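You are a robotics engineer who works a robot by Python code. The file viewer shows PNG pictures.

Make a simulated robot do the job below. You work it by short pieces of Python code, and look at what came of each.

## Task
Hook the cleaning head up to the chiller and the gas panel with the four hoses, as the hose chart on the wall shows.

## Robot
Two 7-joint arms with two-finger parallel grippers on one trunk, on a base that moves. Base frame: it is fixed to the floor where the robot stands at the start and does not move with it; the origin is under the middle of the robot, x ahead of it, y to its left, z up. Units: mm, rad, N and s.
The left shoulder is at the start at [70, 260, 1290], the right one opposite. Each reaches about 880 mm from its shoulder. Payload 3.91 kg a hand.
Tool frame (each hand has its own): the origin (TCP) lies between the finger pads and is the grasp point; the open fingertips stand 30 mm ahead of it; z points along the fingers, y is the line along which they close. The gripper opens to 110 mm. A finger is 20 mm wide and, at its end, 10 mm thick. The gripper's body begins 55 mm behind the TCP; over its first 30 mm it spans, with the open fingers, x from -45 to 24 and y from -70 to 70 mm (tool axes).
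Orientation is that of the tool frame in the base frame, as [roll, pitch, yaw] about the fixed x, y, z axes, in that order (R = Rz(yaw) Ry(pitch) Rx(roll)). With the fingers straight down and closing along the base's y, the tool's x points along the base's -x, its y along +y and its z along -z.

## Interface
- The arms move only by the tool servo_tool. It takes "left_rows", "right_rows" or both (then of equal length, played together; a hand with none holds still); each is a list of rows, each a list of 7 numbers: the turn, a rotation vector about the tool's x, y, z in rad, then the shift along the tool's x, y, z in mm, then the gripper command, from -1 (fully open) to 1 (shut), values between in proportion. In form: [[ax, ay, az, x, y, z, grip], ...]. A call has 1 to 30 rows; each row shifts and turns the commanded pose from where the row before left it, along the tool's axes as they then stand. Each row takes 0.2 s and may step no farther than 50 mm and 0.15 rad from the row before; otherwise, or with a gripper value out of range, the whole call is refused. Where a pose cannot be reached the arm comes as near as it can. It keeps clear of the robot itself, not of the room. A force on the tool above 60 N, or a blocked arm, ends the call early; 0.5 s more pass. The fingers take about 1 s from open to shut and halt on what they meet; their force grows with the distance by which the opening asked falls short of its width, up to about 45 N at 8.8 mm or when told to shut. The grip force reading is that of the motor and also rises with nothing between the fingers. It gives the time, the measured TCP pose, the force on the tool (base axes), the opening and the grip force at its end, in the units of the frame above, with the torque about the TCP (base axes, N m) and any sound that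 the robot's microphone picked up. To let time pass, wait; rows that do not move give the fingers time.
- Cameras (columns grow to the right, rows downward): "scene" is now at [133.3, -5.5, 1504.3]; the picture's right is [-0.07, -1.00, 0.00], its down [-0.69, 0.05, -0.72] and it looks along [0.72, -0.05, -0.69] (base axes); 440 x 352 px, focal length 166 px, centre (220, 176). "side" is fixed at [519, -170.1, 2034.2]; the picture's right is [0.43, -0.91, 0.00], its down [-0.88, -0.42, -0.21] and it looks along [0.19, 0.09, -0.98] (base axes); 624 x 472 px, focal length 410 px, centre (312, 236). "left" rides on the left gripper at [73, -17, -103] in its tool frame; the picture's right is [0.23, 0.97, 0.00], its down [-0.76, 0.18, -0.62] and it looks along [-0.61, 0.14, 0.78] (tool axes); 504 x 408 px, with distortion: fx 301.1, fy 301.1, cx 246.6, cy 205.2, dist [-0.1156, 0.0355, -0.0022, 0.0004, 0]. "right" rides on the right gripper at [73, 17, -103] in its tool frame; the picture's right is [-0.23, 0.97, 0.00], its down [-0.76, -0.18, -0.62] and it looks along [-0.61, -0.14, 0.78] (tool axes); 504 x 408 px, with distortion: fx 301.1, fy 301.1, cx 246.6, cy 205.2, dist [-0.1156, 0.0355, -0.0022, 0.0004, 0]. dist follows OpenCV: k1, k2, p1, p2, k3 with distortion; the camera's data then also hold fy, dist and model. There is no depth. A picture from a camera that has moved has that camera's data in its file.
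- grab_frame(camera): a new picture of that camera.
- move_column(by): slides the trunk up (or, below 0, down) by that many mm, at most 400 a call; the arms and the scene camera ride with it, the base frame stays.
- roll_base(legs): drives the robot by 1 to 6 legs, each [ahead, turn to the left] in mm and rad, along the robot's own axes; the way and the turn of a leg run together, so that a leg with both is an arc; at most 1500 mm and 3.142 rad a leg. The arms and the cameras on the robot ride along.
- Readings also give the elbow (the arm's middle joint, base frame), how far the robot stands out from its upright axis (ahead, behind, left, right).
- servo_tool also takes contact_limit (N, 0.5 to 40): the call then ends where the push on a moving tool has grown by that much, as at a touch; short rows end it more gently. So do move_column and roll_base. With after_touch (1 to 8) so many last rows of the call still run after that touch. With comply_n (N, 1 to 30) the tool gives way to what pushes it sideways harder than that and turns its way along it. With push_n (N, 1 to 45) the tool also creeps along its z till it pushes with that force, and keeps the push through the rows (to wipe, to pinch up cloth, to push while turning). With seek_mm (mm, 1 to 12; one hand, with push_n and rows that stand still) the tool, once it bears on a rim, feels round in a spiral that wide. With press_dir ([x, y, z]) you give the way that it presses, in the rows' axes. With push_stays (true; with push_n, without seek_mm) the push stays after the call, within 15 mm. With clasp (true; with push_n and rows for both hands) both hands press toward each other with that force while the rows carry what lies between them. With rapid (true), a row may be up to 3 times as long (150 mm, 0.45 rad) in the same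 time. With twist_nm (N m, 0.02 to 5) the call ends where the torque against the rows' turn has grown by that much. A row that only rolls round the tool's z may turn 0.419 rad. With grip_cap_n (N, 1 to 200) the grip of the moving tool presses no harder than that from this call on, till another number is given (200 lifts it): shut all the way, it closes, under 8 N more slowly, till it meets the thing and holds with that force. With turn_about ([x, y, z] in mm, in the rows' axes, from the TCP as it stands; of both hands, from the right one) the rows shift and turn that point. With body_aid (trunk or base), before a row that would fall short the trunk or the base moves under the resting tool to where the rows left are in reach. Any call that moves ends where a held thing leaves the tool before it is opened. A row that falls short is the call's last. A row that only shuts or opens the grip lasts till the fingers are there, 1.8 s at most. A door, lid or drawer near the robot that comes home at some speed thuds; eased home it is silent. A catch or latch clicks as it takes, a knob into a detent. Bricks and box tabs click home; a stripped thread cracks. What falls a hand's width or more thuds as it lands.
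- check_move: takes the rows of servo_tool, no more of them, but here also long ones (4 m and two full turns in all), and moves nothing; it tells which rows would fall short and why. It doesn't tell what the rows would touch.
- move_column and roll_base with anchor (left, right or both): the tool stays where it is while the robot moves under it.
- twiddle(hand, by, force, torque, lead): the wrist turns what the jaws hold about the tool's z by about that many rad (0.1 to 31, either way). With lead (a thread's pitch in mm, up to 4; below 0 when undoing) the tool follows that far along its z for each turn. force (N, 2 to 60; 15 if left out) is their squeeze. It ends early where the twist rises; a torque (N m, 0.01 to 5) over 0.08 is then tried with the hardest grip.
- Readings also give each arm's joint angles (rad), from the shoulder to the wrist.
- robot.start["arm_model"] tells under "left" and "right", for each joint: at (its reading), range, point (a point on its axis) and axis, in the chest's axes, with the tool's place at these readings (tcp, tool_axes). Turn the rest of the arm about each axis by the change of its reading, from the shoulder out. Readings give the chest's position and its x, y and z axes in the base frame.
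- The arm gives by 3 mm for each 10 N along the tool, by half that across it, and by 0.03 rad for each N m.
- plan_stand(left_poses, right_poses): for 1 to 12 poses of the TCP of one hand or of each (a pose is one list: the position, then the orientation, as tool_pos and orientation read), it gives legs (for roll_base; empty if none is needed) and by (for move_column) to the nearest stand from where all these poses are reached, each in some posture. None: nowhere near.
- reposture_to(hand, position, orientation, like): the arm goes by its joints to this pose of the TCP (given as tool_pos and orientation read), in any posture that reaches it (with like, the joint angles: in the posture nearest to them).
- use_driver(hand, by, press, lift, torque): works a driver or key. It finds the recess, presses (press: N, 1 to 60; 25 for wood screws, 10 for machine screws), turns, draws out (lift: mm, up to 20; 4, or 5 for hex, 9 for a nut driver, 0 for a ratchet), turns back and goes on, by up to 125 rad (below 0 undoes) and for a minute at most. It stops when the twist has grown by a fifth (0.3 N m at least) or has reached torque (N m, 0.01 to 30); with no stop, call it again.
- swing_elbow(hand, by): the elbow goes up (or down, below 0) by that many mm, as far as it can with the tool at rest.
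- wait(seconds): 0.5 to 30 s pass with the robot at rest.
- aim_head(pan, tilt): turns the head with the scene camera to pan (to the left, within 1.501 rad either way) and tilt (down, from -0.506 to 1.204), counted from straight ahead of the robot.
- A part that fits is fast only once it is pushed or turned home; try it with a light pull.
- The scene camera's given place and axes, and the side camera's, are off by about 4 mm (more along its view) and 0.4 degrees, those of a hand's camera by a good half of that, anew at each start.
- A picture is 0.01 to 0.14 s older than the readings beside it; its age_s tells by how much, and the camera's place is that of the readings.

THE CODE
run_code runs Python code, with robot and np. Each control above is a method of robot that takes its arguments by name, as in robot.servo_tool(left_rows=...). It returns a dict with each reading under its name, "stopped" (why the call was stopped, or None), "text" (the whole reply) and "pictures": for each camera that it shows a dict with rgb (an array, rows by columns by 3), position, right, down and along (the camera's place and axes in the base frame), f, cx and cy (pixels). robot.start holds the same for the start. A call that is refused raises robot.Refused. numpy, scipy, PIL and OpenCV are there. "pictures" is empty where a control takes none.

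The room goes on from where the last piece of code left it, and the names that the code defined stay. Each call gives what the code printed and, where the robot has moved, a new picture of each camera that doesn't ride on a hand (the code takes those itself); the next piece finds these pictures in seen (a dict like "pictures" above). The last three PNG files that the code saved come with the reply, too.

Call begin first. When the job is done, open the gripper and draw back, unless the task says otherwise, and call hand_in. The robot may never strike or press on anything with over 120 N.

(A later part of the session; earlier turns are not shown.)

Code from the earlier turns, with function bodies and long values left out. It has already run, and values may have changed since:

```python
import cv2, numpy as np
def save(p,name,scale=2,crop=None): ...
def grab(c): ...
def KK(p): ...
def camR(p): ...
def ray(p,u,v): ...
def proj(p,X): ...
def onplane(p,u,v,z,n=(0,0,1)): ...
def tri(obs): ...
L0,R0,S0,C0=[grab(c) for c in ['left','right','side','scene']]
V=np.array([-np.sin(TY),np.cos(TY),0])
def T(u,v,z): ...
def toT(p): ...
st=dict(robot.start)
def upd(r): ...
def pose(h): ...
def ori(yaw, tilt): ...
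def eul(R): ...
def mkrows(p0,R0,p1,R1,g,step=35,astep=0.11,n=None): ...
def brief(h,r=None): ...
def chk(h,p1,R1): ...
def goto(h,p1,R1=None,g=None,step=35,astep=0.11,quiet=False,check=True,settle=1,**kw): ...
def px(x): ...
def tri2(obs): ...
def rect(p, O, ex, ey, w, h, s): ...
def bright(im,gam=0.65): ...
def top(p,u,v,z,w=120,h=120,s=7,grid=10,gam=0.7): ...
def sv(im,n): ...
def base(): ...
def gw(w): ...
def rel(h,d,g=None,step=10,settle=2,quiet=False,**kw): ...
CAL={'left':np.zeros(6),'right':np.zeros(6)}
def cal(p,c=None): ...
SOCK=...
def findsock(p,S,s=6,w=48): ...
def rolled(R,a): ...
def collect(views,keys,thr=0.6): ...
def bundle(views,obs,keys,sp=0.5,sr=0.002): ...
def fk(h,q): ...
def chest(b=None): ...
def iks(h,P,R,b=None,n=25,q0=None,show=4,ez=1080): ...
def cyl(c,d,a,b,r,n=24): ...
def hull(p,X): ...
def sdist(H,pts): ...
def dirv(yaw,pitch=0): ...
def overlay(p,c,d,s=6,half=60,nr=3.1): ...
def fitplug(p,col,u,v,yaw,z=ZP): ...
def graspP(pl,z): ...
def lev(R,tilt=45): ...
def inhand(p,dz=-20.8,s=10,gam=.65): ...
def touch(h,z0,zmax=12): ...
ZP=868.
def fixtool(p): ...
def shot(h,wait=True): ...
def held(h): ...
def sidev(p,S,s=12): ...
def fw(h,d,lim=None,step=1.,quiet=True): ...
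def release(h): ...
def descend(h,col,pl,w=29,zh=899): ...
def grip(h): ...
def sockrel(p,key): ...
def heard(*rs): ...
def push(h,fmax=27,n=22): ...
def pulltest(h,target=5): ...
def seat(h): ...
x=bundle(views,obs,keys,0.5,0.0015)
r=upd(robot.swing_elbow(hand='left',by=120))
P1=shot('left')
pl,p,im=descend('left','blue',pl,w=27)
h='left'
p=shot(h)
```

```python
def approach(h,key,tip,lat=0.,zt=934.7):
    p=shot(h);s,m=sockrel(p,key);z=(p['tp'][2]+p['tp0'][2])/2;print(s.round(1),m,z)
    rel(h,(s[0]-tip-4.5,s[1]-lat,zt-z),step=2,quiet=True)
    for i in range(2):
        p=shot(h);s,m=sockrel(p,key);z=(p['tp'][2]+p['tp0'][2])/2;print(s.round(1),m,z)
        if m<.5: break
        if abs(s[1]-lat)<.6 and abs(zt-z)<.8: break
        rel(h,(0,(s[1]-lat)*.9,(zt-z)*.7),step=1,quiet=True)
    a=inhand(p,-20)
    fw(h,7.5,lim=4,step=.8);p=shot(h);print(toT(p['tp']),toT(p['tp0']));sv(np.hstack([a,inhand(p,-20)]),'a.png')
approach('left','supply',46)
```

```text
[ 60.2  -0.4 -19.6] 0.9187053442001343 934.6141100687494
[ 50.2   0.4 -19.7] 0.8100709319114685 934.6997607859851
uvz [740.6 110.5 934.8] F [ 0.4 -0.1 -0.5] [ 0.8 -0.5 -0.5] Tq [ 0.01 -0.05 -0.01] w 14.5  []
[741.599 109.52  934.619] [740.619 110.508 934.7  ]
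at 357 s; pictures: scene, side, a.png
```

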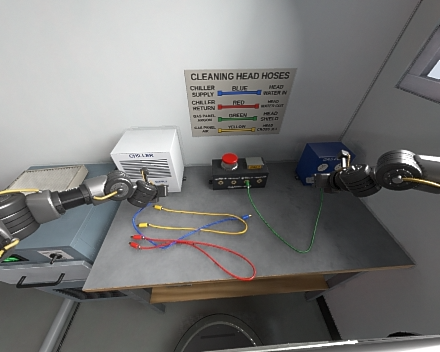

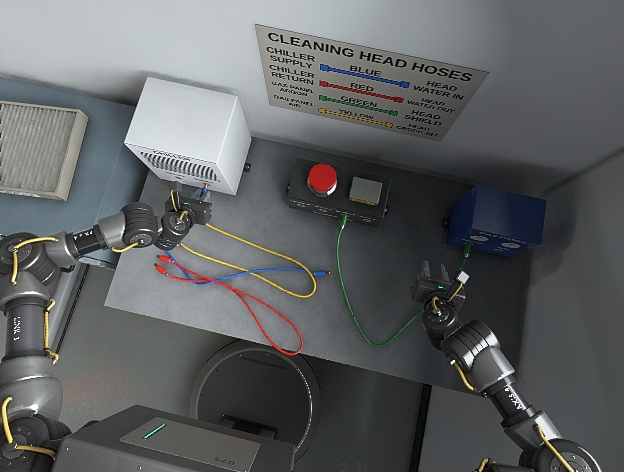

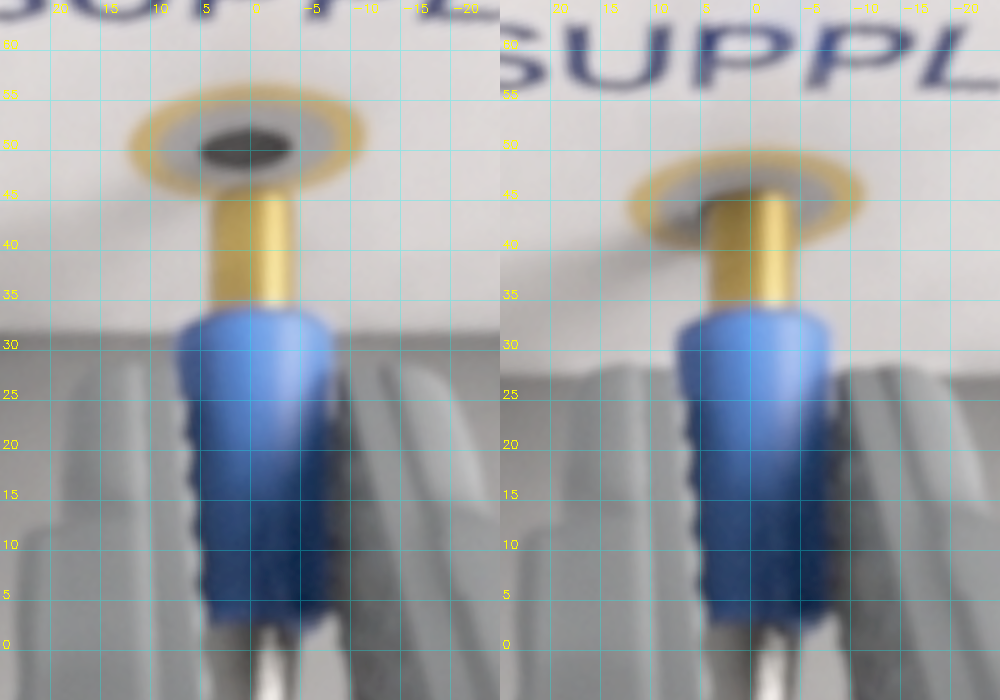

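```python
rel('left',(0,.3,0),quiet=True)
seat('left')
```

```text
[742.5 110.5 935. ] [-0.5  1.   1.8] 14.5 [] 
[742.9 110.5 934.8] [-1.6  0.7  2.8] 14.5 [] 
[743.2 111.2 935.1] [-2.7  0.2  0.3] 14.5 [] 
[744.3 110.5 934.8] [-4.3  0.9  1.3] 14.5 [] 
[746.8 111.7 934.5] [-3.1  0.8  1.7] 14.5 [] 
[747.2 111.8 934.6] [-5.3  0.6  1.3] 14.5 [] 
[747.  111.5 934.8] [-8.1  1.3  1.5] 14.5 [] 
[747.5 111.5 934.9] [-8.5  1.8  2.5] 14.5 [] 
[748.5 111.  935.3] [-12.6   0.8   1.7] 14.5 [] 
[748.9 111.2 935.4] [-13.5   0.9   0.8] 14.6 [] 
[750.3 111.1 935.1] [-15.5   1.    0.4] 14.6 [] 
[754.4 110.6 935.7] [-11.2   1.    0.1] 14.6 ['heard: snap'] 
uvz [754.8 110.6 935.6] F [-13.9   1.4   2.5] [-14.3  -0.2   2.6] Tq [-0.    0.17  0.  ] w 14.6  []
holds [ 6.3 -0.5 -1.9] [754.5 110.6 935.2]
left uvz [753.  109.4 934.6] yaw 0.2 tilt 45.1 F [0.2 0.3 0.2] w 30.4 gf 0.1 elb [ 459.  340. 1178.] q [ 1.2   0.64 -1.55  1.64 -0.7  -0.88 -1.  ] 
   > left joints allow a turn about the tool's z of: [2.618, -5.934]
left uvz [714.7 111.4 987.6] yaw 0.2 tilt 45.3 F [-0.1 -0.2  0. ] w 30.4 gf 0.1 elb [ 459.  351. 1200.] q [ 1.26  0.69 -1.46  1.85 -1.05 -0.94 -0.72] 
   > left joints allow a turn about the tool's z of: [2.793, -6.283]
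at 397 s; pictures: scene, side, a.png, b.png
```

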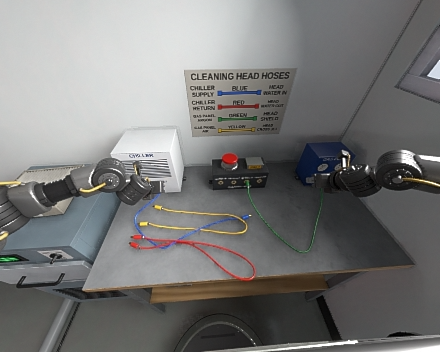

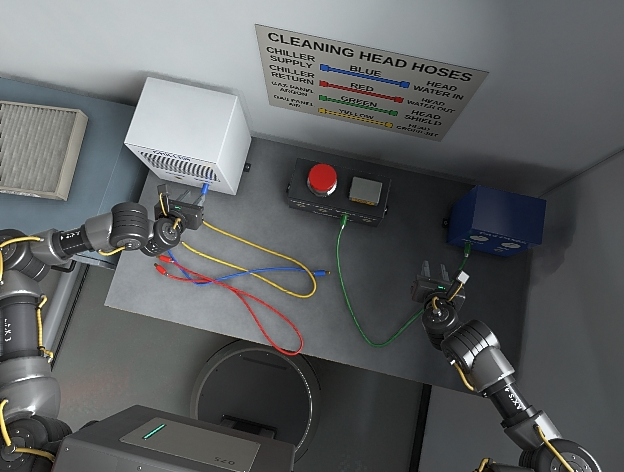

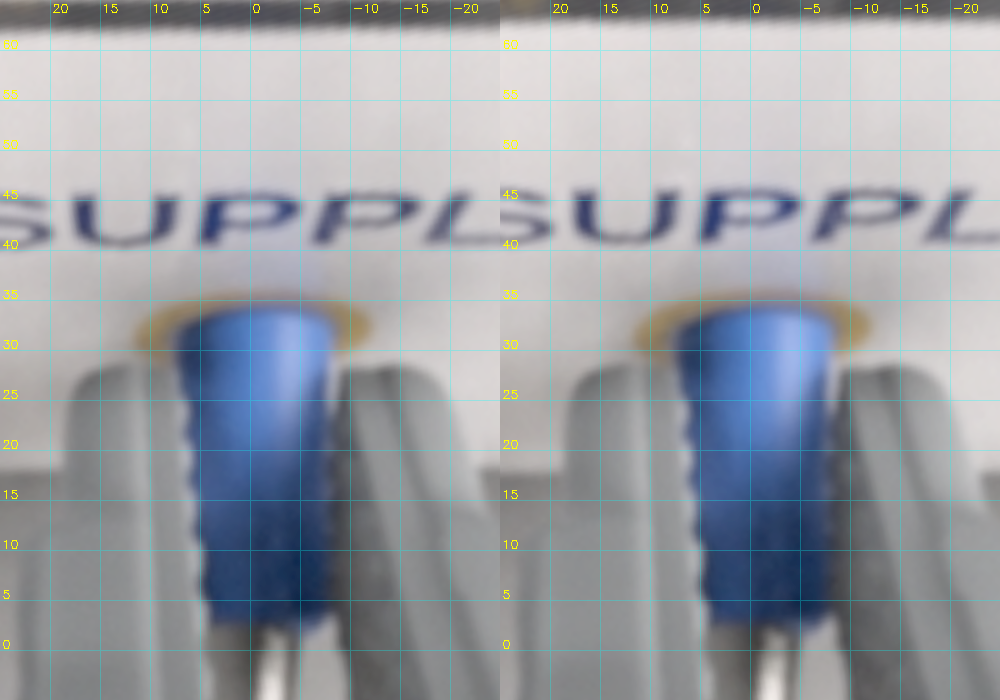

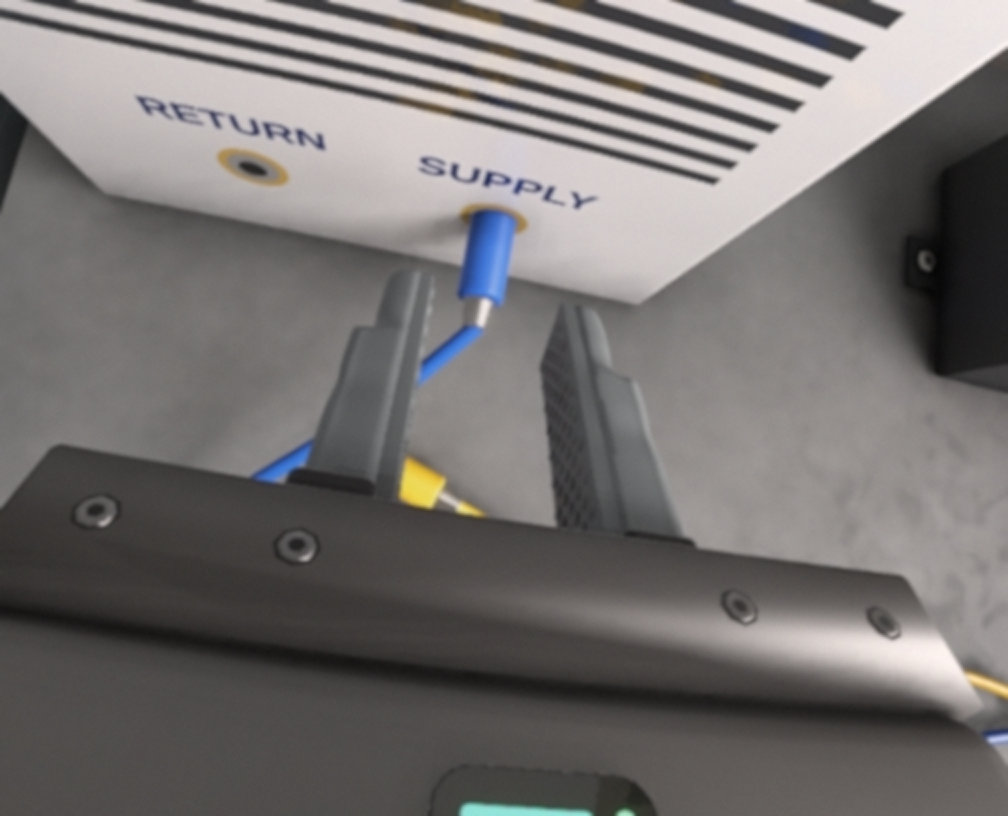

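```python
goto('left',T(650,130,1060),ori(0,45),g=-1)
Lq=shot('left');save(Lq,'c.png')
goto('left',T(620,400,1160),ori(-10,45))
S1=grab('side');sv(top(S1,620,-50,866,800,520,1.7,50),'b.png')
```

```text
left uvz [ 649.9  131.9 1062.7] yaw -0.1 tilt 44.9 F [ 0.1 -0.5  0.2] w 110.0 gf 0.0 elb [ 463.  366. 1288.] q [ 1.59  0.74 -1.65  2.21 -1.4  -0.8  -0.15] 
   > left joints allow a turn about the tool's z of: [2.793, -3.142]
left uvz [ 619.9  398.2 1154.8] yaw -10.2 tilt 45.3 F [-0.  -0.1 -0.5] w 110.0 gf 0.0 elb [ 220.  512. 1298.] q [ 1.63  1.5  -1.42  1.94 -1.   -0.13 -1.33] 
   > left joints allow a turn about the tool's z of: [1.571, -4.189]
at 402 s; pictures: scene, side, c.png, b.png
```

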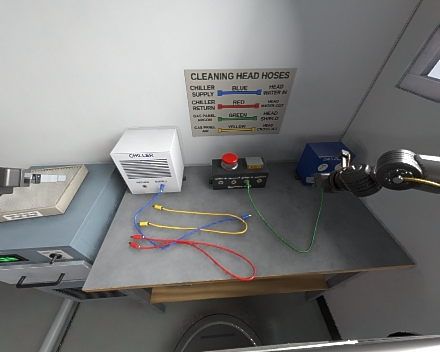

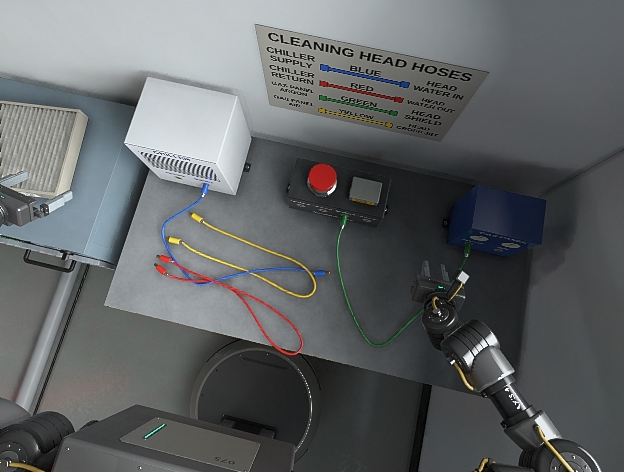

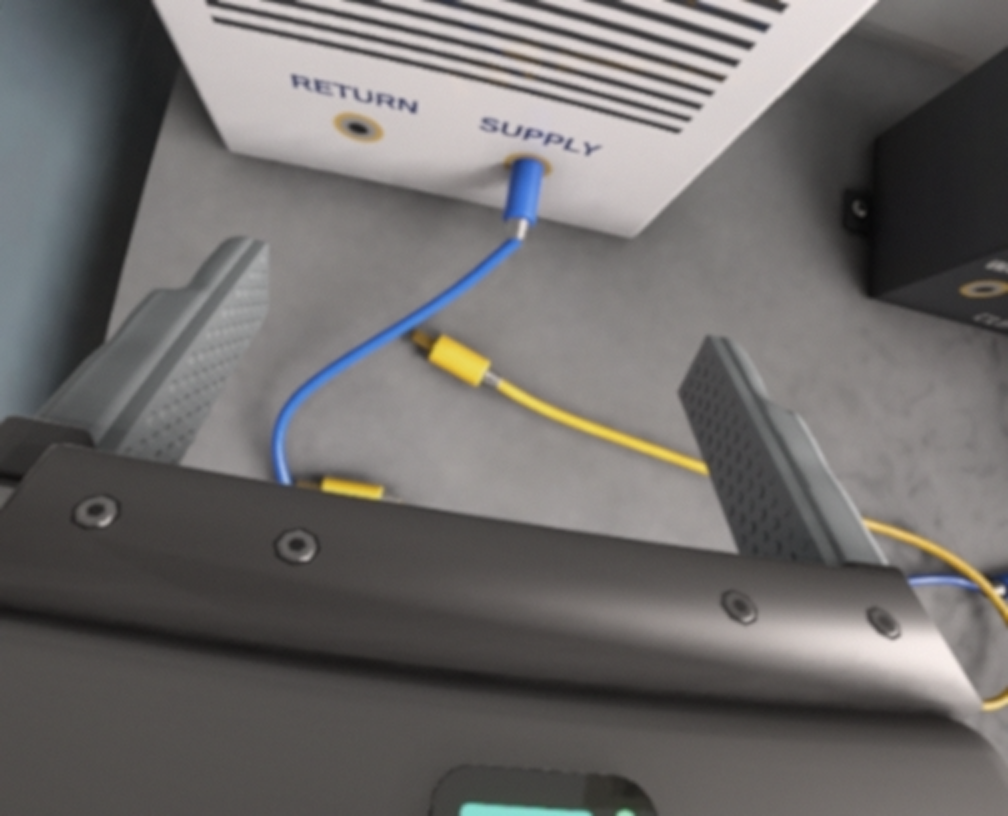

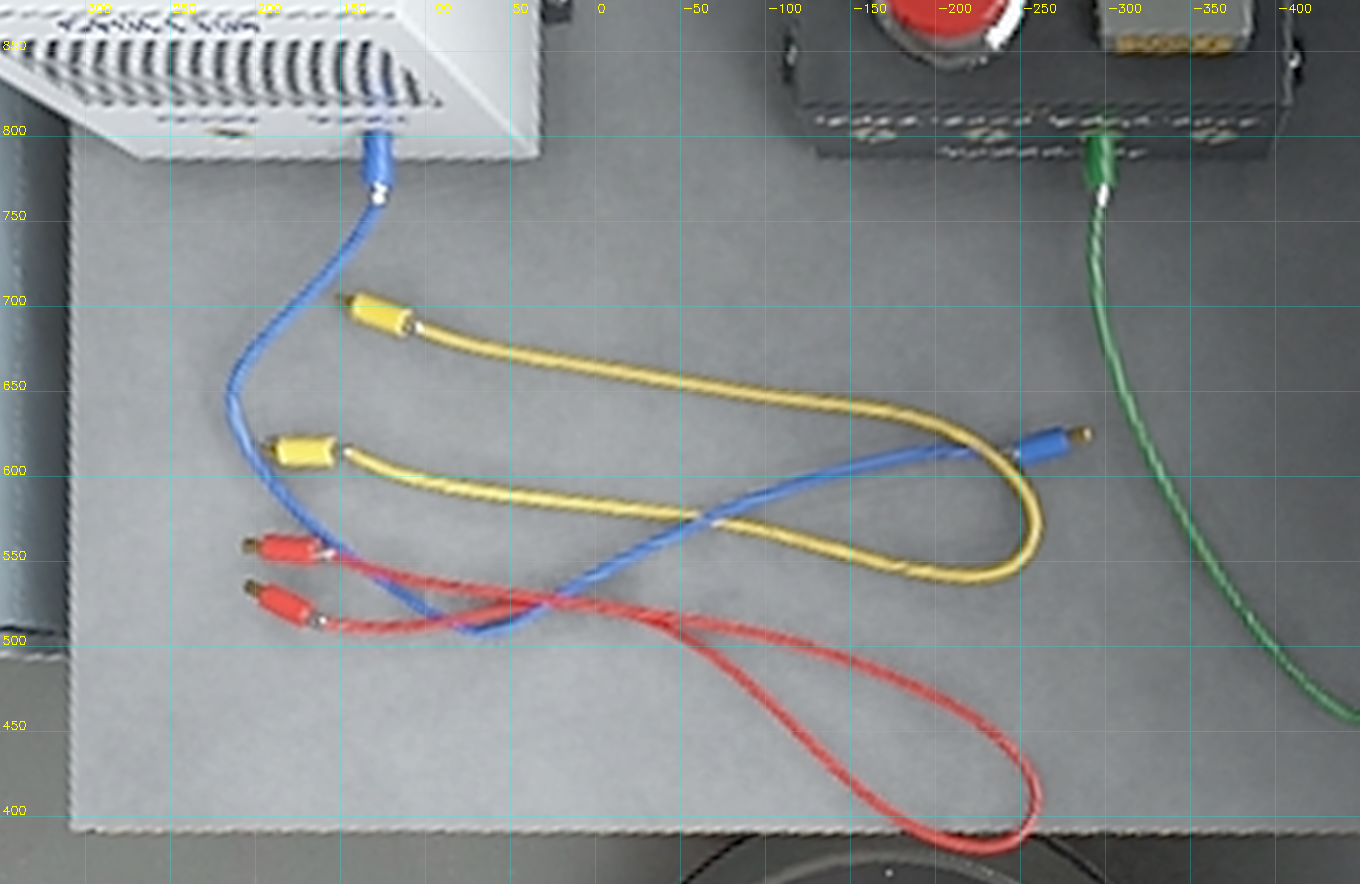

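```python
print(base(),toT(chest()[0]))
cu,cv_,cz=toT(chest()[0])
for b in [None,(cu,cv_,0,1200),(cu,cv_,15,1240)]:
    print(b)
    for nm,P,R in [('y1',(689,105,889),ori(72,45)),('y2',(610,120,889),ori(90,45)),('air',(751,-738,935),ori(0,45))]:
        print(nm);iks('right',T(*P),R,b=b,n=6,show=2,ez=1150)
```

```text
(np.float64(93.76011019546877), np.float64(-121.75894930613337), np.float64(-0.005184839491313875)) [  89.695 -123.547 1289.6  ]
None
y1
   m 0.10 [ 1.21 -0.3  -1.78  0.67 -0.49  0.09 -1.86] elb [ 486. -243. 1158.]
   m 0.09 [ 1.13 -0.31 -1.51  0.61 -0.62 -0.02 -2.13] elb [ 478. -241. 1142.]
y2
   m 0.15 [ 1.16 -0.26 -1.66  0.85 -0.64  0.1  -2.13] elb [ 487. -259. 1145.]
air
   m 0.93 [ 0.99  1.07 -1.19  1.05 -0.54 -0.05 -1.75] elb [ 339. -701. 1186.]
   m 0.73 [ 0.76  0.97 -0.63  1.   -0.73 -0.21 -2.04] elb [ 335. -686. 1142.]
(np.float64(89.69508227958784), np.float64(-123.54655889525199), 0, 1200)
y1
   m 0.18 [ 1.4  -0.22 -1.78  0.95 -0.55  0.03 -1.65] elb [ 516. -272. 1133.]
y2
   m 0.20 [ 1.43 -0.2  -1.82  1.12 -0.54  0.14 -1.76] elb [ 519. -279. 1140.]
air
   m 0.77 [ 1.21  1.16 -1.27  1.19 -0.7  -0.09 -1.65] elb [ 330. -719. 1146.]
   m 0.65 [ 1.03  1.12 -0.93  1.17 -0.82 -0.17 -1.78] elb [ 330. -713. 1119.]
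(np.float64(89.69508227958784), np.float64(-123.54655889525199), 15, 1240)
y1
   m 0.57 [ 1.32  0.17 -1.72  1.3  -0.51 -0.22 -1.62] elb [ 586. -296. 1140.]
   m 0.00 [ 0.57 -0.4   0.12  1.25 -0.79 -1.25  2.98] elb [ 396. -161.  963.]
y2
   m 0.57 [ 1.29  0.17 -1.69  1.41 -0.57 -0.12 -1.8 ] elb [ 583. -295. 1132.]
air
   m 1.01 [ 0.11  1.56 -0.56  1.36 -0.35  0.   -1.47] elb [ 350. -715. 1221.]
   m 1.01 [ 0.41  1.56 -0.87  1.36 -0.34  0.   -1.46] elb [ 351. -714. 1223.]
at 402 s; pictures: none, as the robot has not moved
```

```python
goto('right',T(600,-500,1060),ori(0,45),quiet=True)
goto('left',T(620,300,1160),ori(-15,45),quiet=True)
r=upd(robot.roll_base(legs=[[0,float(np.radians(15)-base()[2])]]));print(base());brief('right',r);brief('left')
goto('right',T(660,-120,1000),ori(40,45),g=gw(32))
goto('right',T(688,103,945),ori(72,45),astep=.07,settle=2)
P1=shot('right');pl,im=fitplug(P1,'yellow',695,122,72,z=ZP);print(pl);sv(im,'a.png');save(P1,'b.png')
```

```text
(np.float64(88.45885682660638), np.float64(-123.58835159079499), np.float64(0.27281516050868615))
right uvz [ 683.6 -347.2 1060.5] yaw 15.8 tilt 44.9 F [-0.7  0.1  0.2] w 30.1 gf 0.1 elb [ 482. -637. 1324.] q [ 1.8   1.18 -2.03  2.3  -0.85 -0.76 -0.7 ] 
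left uvz [ 486.8  430.1 1160.9] yaw 0.7 tilt 44.8 F [ 0.6  0.1 -1. ] w 110.0 gf 0.0 elb [  92.  526. 1305.] q [ 1.62  1.37 -1.38  2.13 -1.07 -0.24 -1.12] 
right uvz [ 661.8 -122.2 1001.3] yaw 39.9 tilt 45.2 F [ 0.4  0.7 -0.4] w 32.3 gf 0.1 elb [ 586. -466. 1283.] q [ 1.56  0.65 -1.96  2.11 -0.64 -0.81 -0.88] 
   > right joints allow a turn about the tool's z of: [4.014, -2.269]
right uvz [687.6 103.4 944.9] yaw 72.2 tilt 44.7 F [-0.4  0.1 -0.7] w 32.3 gf 0.0 elb [ 594. -286. 1229.] q [ 1.42  0.16 -1.94  1.33 -0.38 -0.18 -1.47] 
   > right joints allow a turn about the tool's z of: [5.76, -1.92]
[692.981 123.573  70.536]
at 411 s; pictures: scene, side, a.png, b.png
```

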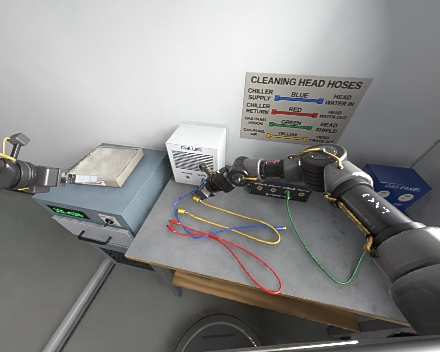

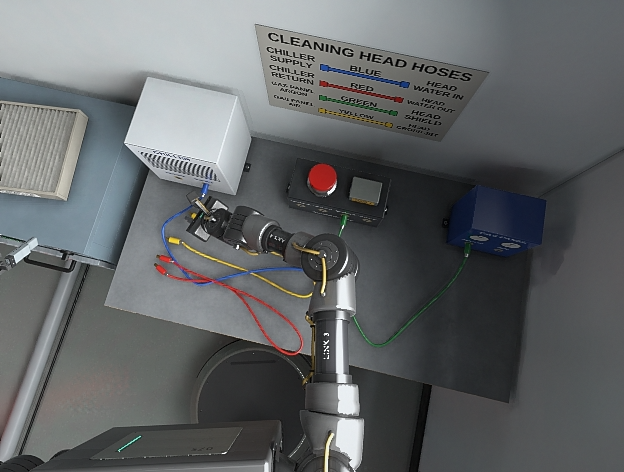

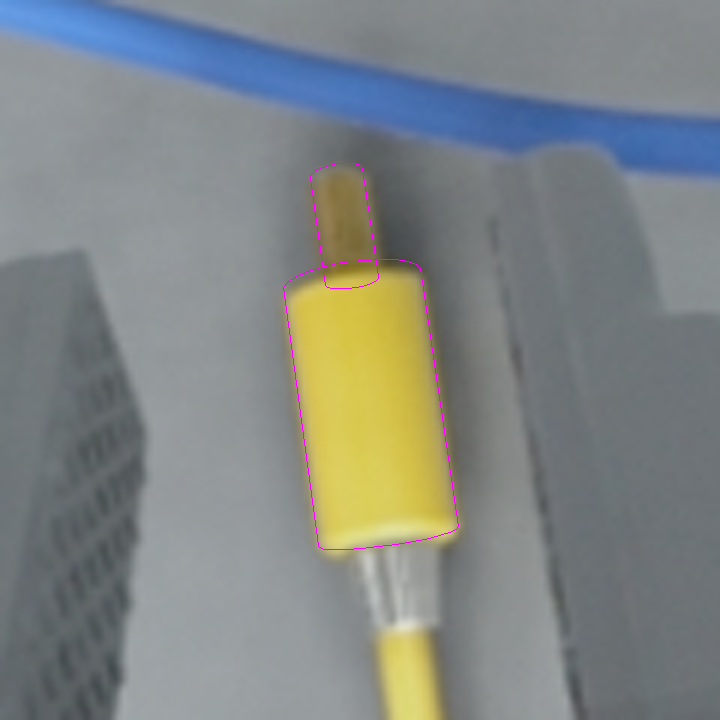

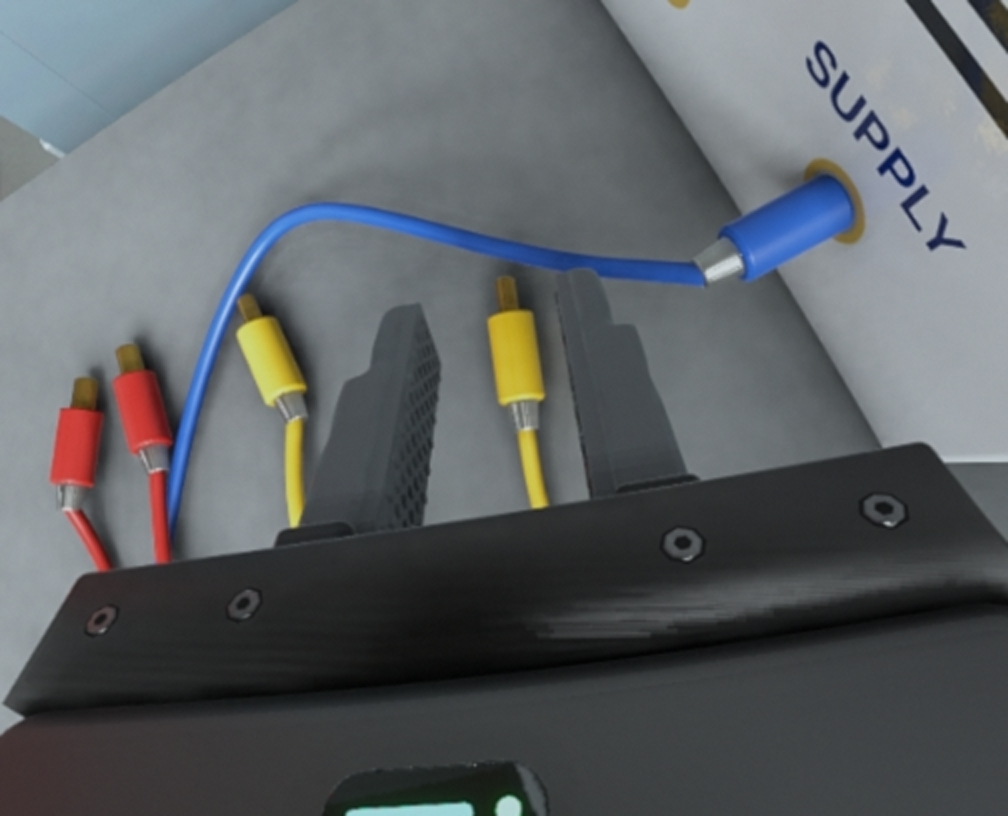

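```python
OFF=18.3
pl,p,im=descend('right','yellow',pl,w=27);sv(im,'a.png')
sv(grip('right'),'b.png')
```

```text
plug [693.3 124.7  70.7] off [ 1.7 -1.3  0. ]
plug [692.3 123.   70.4] off [0.1 0.2 0. ]
right uvz [686.5 106.2 898.7] yaw 70.5 tilt 45.2 F [ 0.8  1.  -1.2] w 27.5 gf 0.1 elb [ 585. -277. 1195.] q [ 1.34  0.13 -1.96  1.25 -0.31 -0.2  -1.51] 
touch at 888.6 True
dz -19.62243447416722 14.7 12.8 [-0.2, 0.7, -0.1]
right uvz [687.6 108.4 907.7] yaw 70.5 tilt 45.2 F [ 0.7 -0.1  0. ] w 14.6 gf 26.1 elb [ 586. -274. 1198.] q [ 1.35  0.13 -1.95  1.27 -0.33 -0.21 -1.5 ]
at 427 s; pictures: scene, side, a.png, b.png
```

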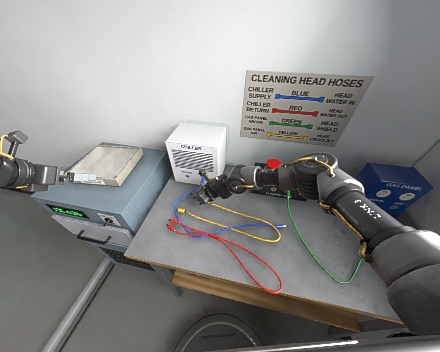

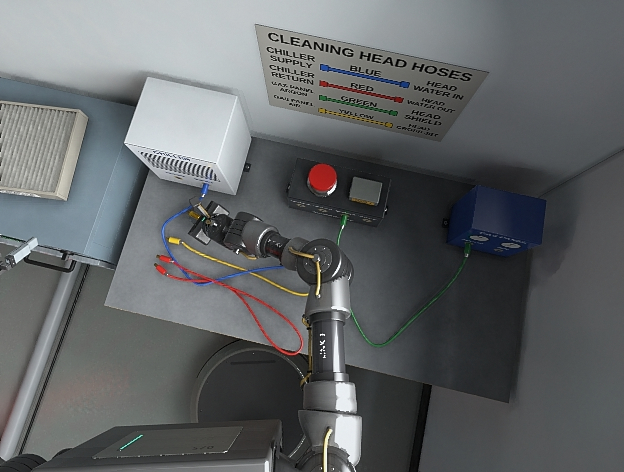

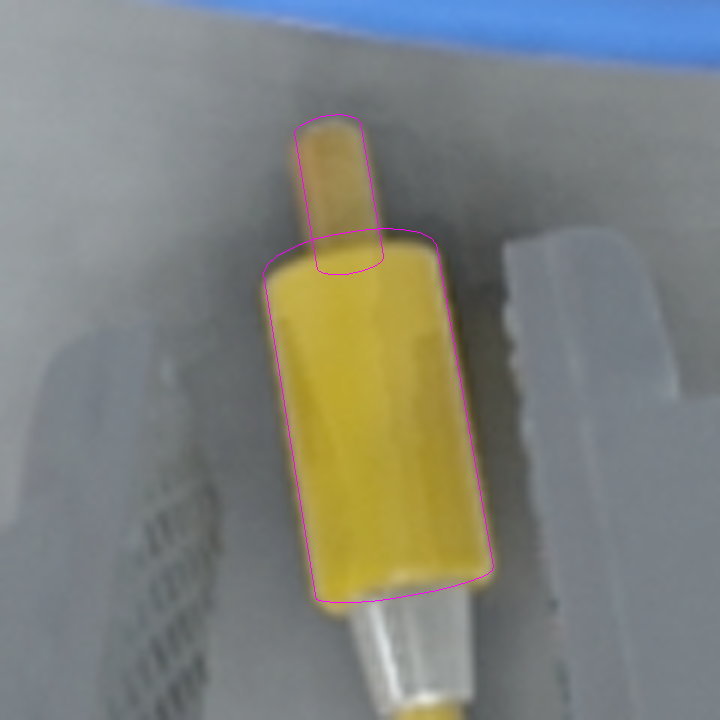

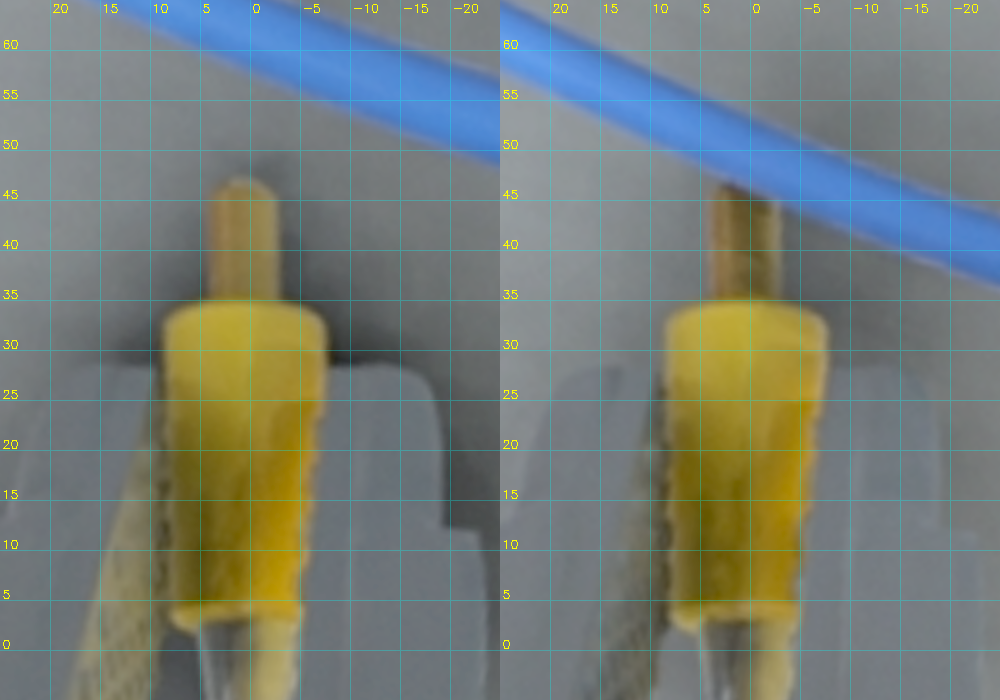

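```python
h='right'
rel(h,(-7,-20,2),step=4,quiet=True);held(h)
goto(h,T(680,40,1000),ori(62,45),step=10,astep=.05);held(h)
goto(h,T(700,-140,1090),ori(30,45),step=12,astep=.05);held(h)
goto(h,T(715,-380,1080),ori(5,45),step=12,astep=.05);held(h)
S1=grab('side');sv(top(S1,620,-150,866,1000,520,1.4,50),'b.png');sv(inhand(shot(h),-20),'a.png')
```

```text
right uvz [681.1  38.9 998.9] yaw 62.2 tilt 45.0 F [ 0.5 -0.2 -0.8] w 14.6 gf 26.2 elb [ 606. -354. 1263.] q [ 1.51  0.35 -1.86  1.68 -0.53 -0.42 -1.25] 
   > right joints allow a turn about the tool's z of: [5.061, -2.094]
right uvz [ 698.1 -140.  1089.8] yaw 29.9 tilt 45.1 F [ 0.3  0.3 -0.3] w 14.6 gf 26.3 elb [ 590. -460. 1352.] q [ 1.78  0.63 -1.87  2.12 -1.02 -0.68 -0.45] 
   > right joints allow a turn about the tool's z of: [3.491, -2.618]
right uvz [ 711.8 -379.6 1081.3] yaw 4.6 tilt 44.8 F [0.1 0.1 0.1] w 14.6 gf 26.1 elb [ 489. -626. 1330.] q [ 1.84  1.14 -1.95  2.23 -1.11 -0.73 -0.43] 
   > right joints allow a turn about the tool's z of: [3.316, -2.443]
at 441 s; pictures: scene, side, b.png, a.png
```

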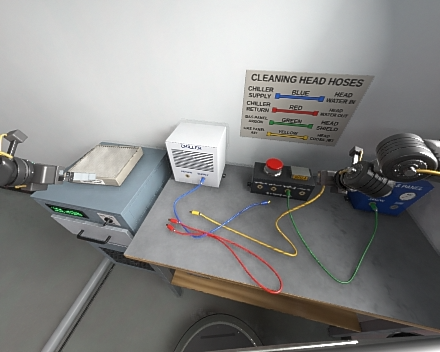

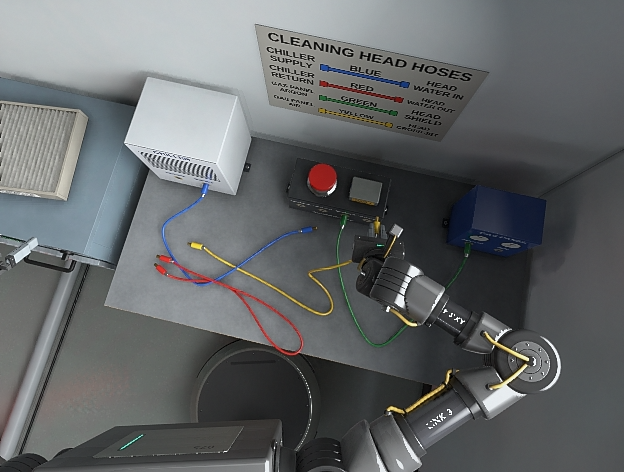

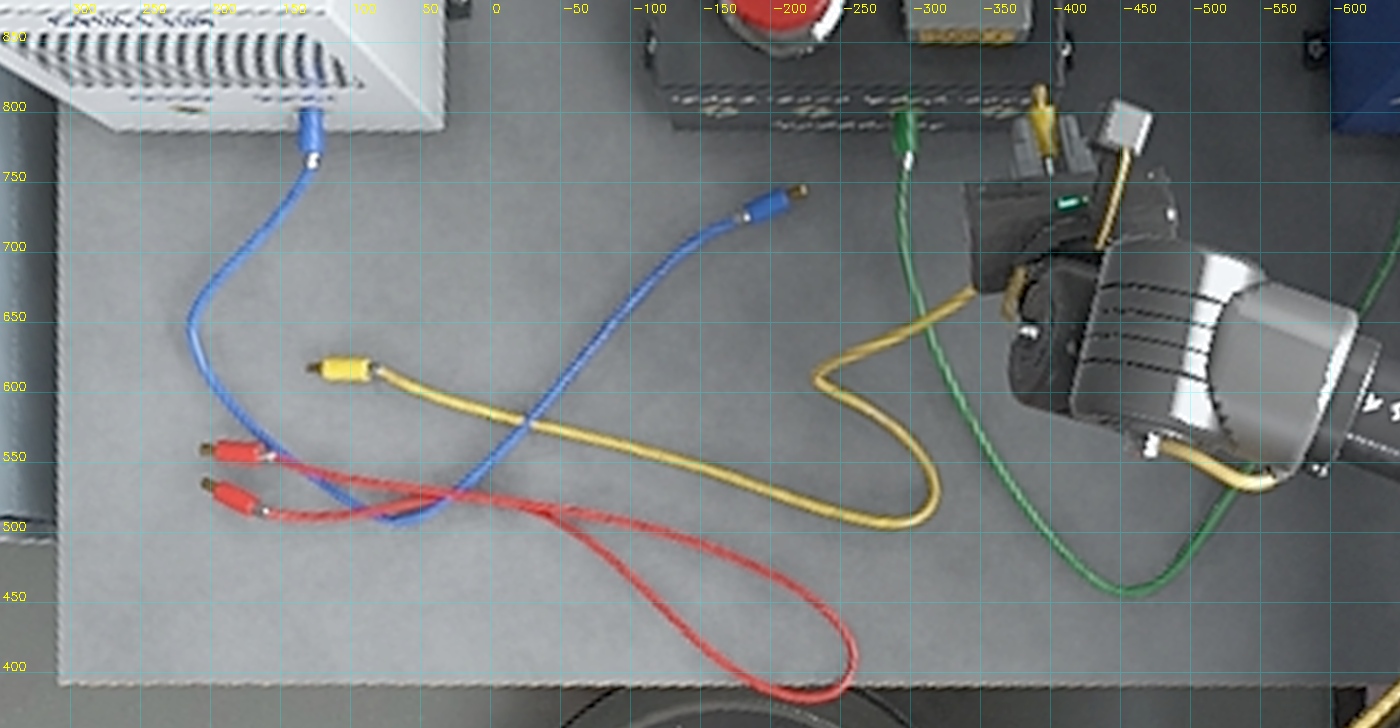

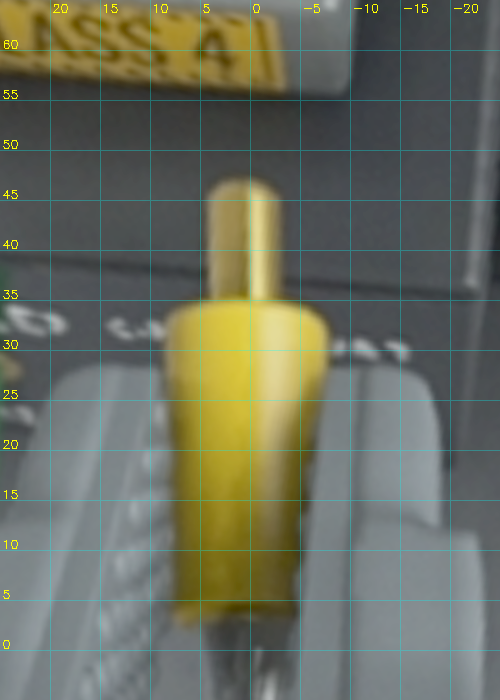

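```python
goto(h,T(690,-560,1100),ori(-5,45),step=10,astep=.05);held(h)
goto(h,T(680,-700,1120),ori(-12,45),step=8,astep=.05);held(h)
S1=grab('side');sv(top(S1,620,-250,866,1200,520,1.2,50),'b.png')
```

```text
right uvz [ 693.1 -562.1 1100. ] yaw -4.6 tilt 44.8 F [0.1 0.3 0.7] w 14.6 gf 25.4 elb [ 336. -717. 1285.] q [ 1.87  1.63 -1.82  2.12 -1.04 -0.54 -0.89] 
   > right joints allow a turn about the tool's z of: [3.84, -2.094]
right uvz [ 680.3 -700.1 1119.9] yaw -12.3 tilt 45.1 F [ 0.   0.7 -0.5] w 14.6 gf 26.1 elb [ 275. -732. 1260.] q [ 1.92  1.81 -1.72  1.85 -1.07 -0.39 -1.19] 
   > right joints allow a turn about the tool's z of: [4.189, -1.745]
at 449 s; pictures: scene, side, b.png
```

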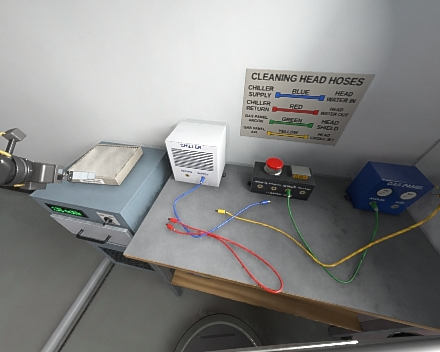

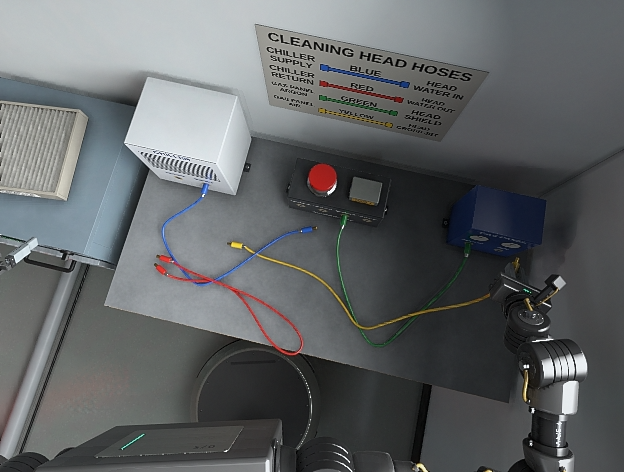

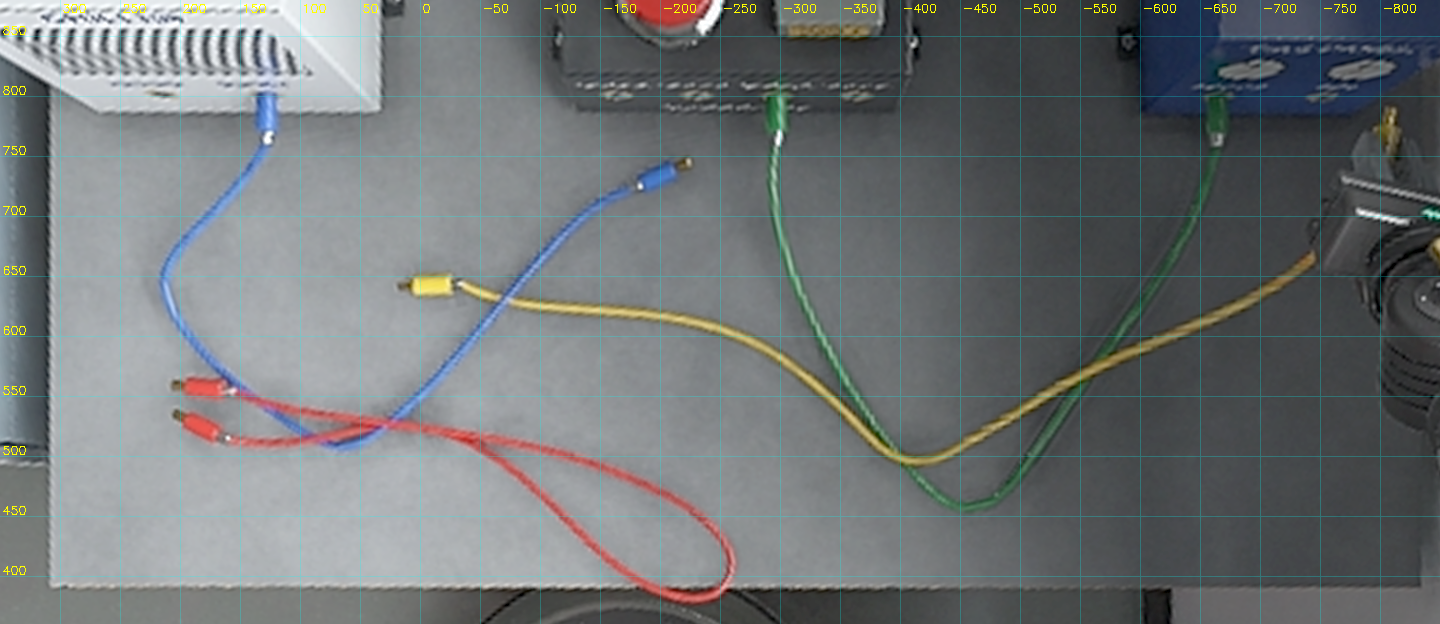

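```python
for uv in[(340,72),(354,64),(440,100)]: print(toT(onplane(C0,*uv,-845,V)))
r=upd(robot.aim_head(pan=-1.2,tilt=0.25));C1=grab('scene');save(C1,'a.png',3)
```

```text
[ 860.808 -845.    1313.918]
[ 807.473 -845.    1355.169]
[ 459.483 -845.    1317.349]
at 451 s; pictures: scene, side, a.png
```

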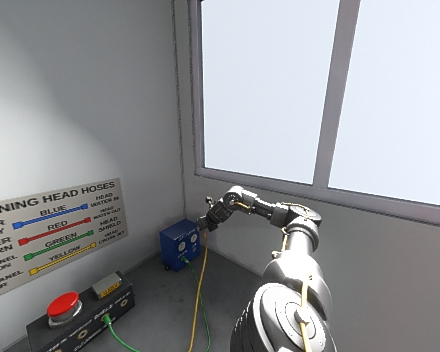

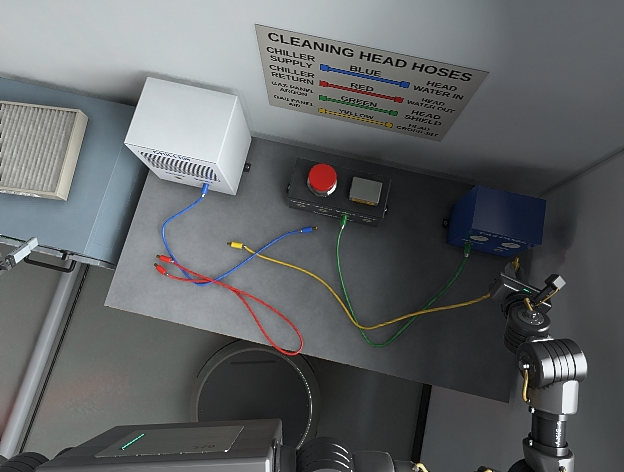

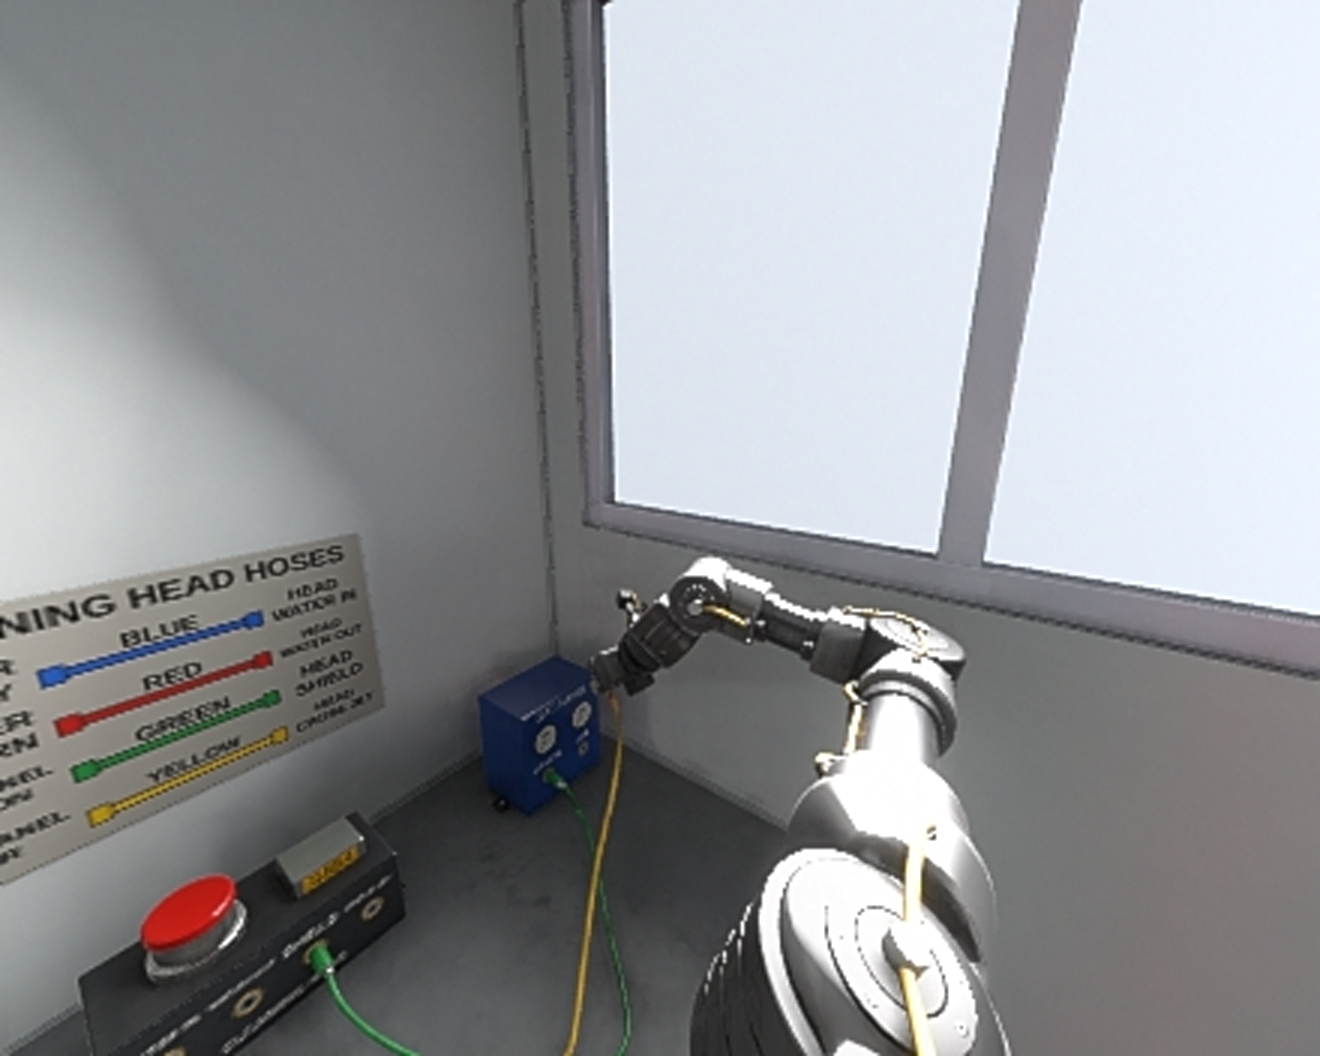

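```python
upd(robot.aim_head(pan=-0.27,tilt=0.8))
ims=[]
for z in(1190,1260,1320):
    goto(h,T(680,-695,z),ori(-12,45),step=6,astep=.05);held(h)
    S1=grab('side');ims.append(top(S1,640,-130,866,500,330,1.6,50))
    if toT(st['right_elbow'])[1]<-745: break
sv(np.vstack(ims),'b.png')
```

```text
right uvz [ 678.7 -695.2 1188.8] yaw -11.8 tilt 44.8 F [ 0.1  0.2 -0.4] w 14.6 gf 26.0 elb [ 298. -725. 1278.] q [ 1.96  1.74 -1.48  1.83 -1.35 -0.34 -1.12] 
   > right joints allow a turn about the tool's z of: [4.014, -1.92]
right uvz [ 680.8 -693.9 1260. ] yaw -12.1 tilt 45.1 F [-1.3  0.2  0.1] w 14.6 gf 26.4 elb [ 312. -723. 1325.] q [ 1.61  1.69 -1.03  1.79 -1.46 -0.29 -1.08] 
   > right joints allow a turn about the tool's z of: [4.014, -1.92]
right uvz [ 681.1 -694.7 1318.7] yaw -11.7 tilt 45.1 F [-0.4  0.6 -0.3] w 14.5 gf 26.0 elb [ 304. -716. 1393.] q [ 0.64  1.79 -0.1   1.71 -1.41 -0.13 -1.06] 
   > right joints allow a turn about the tool's z of: [4.014, -2.094]
at 462 s; pictures: scene, side, b.png
```

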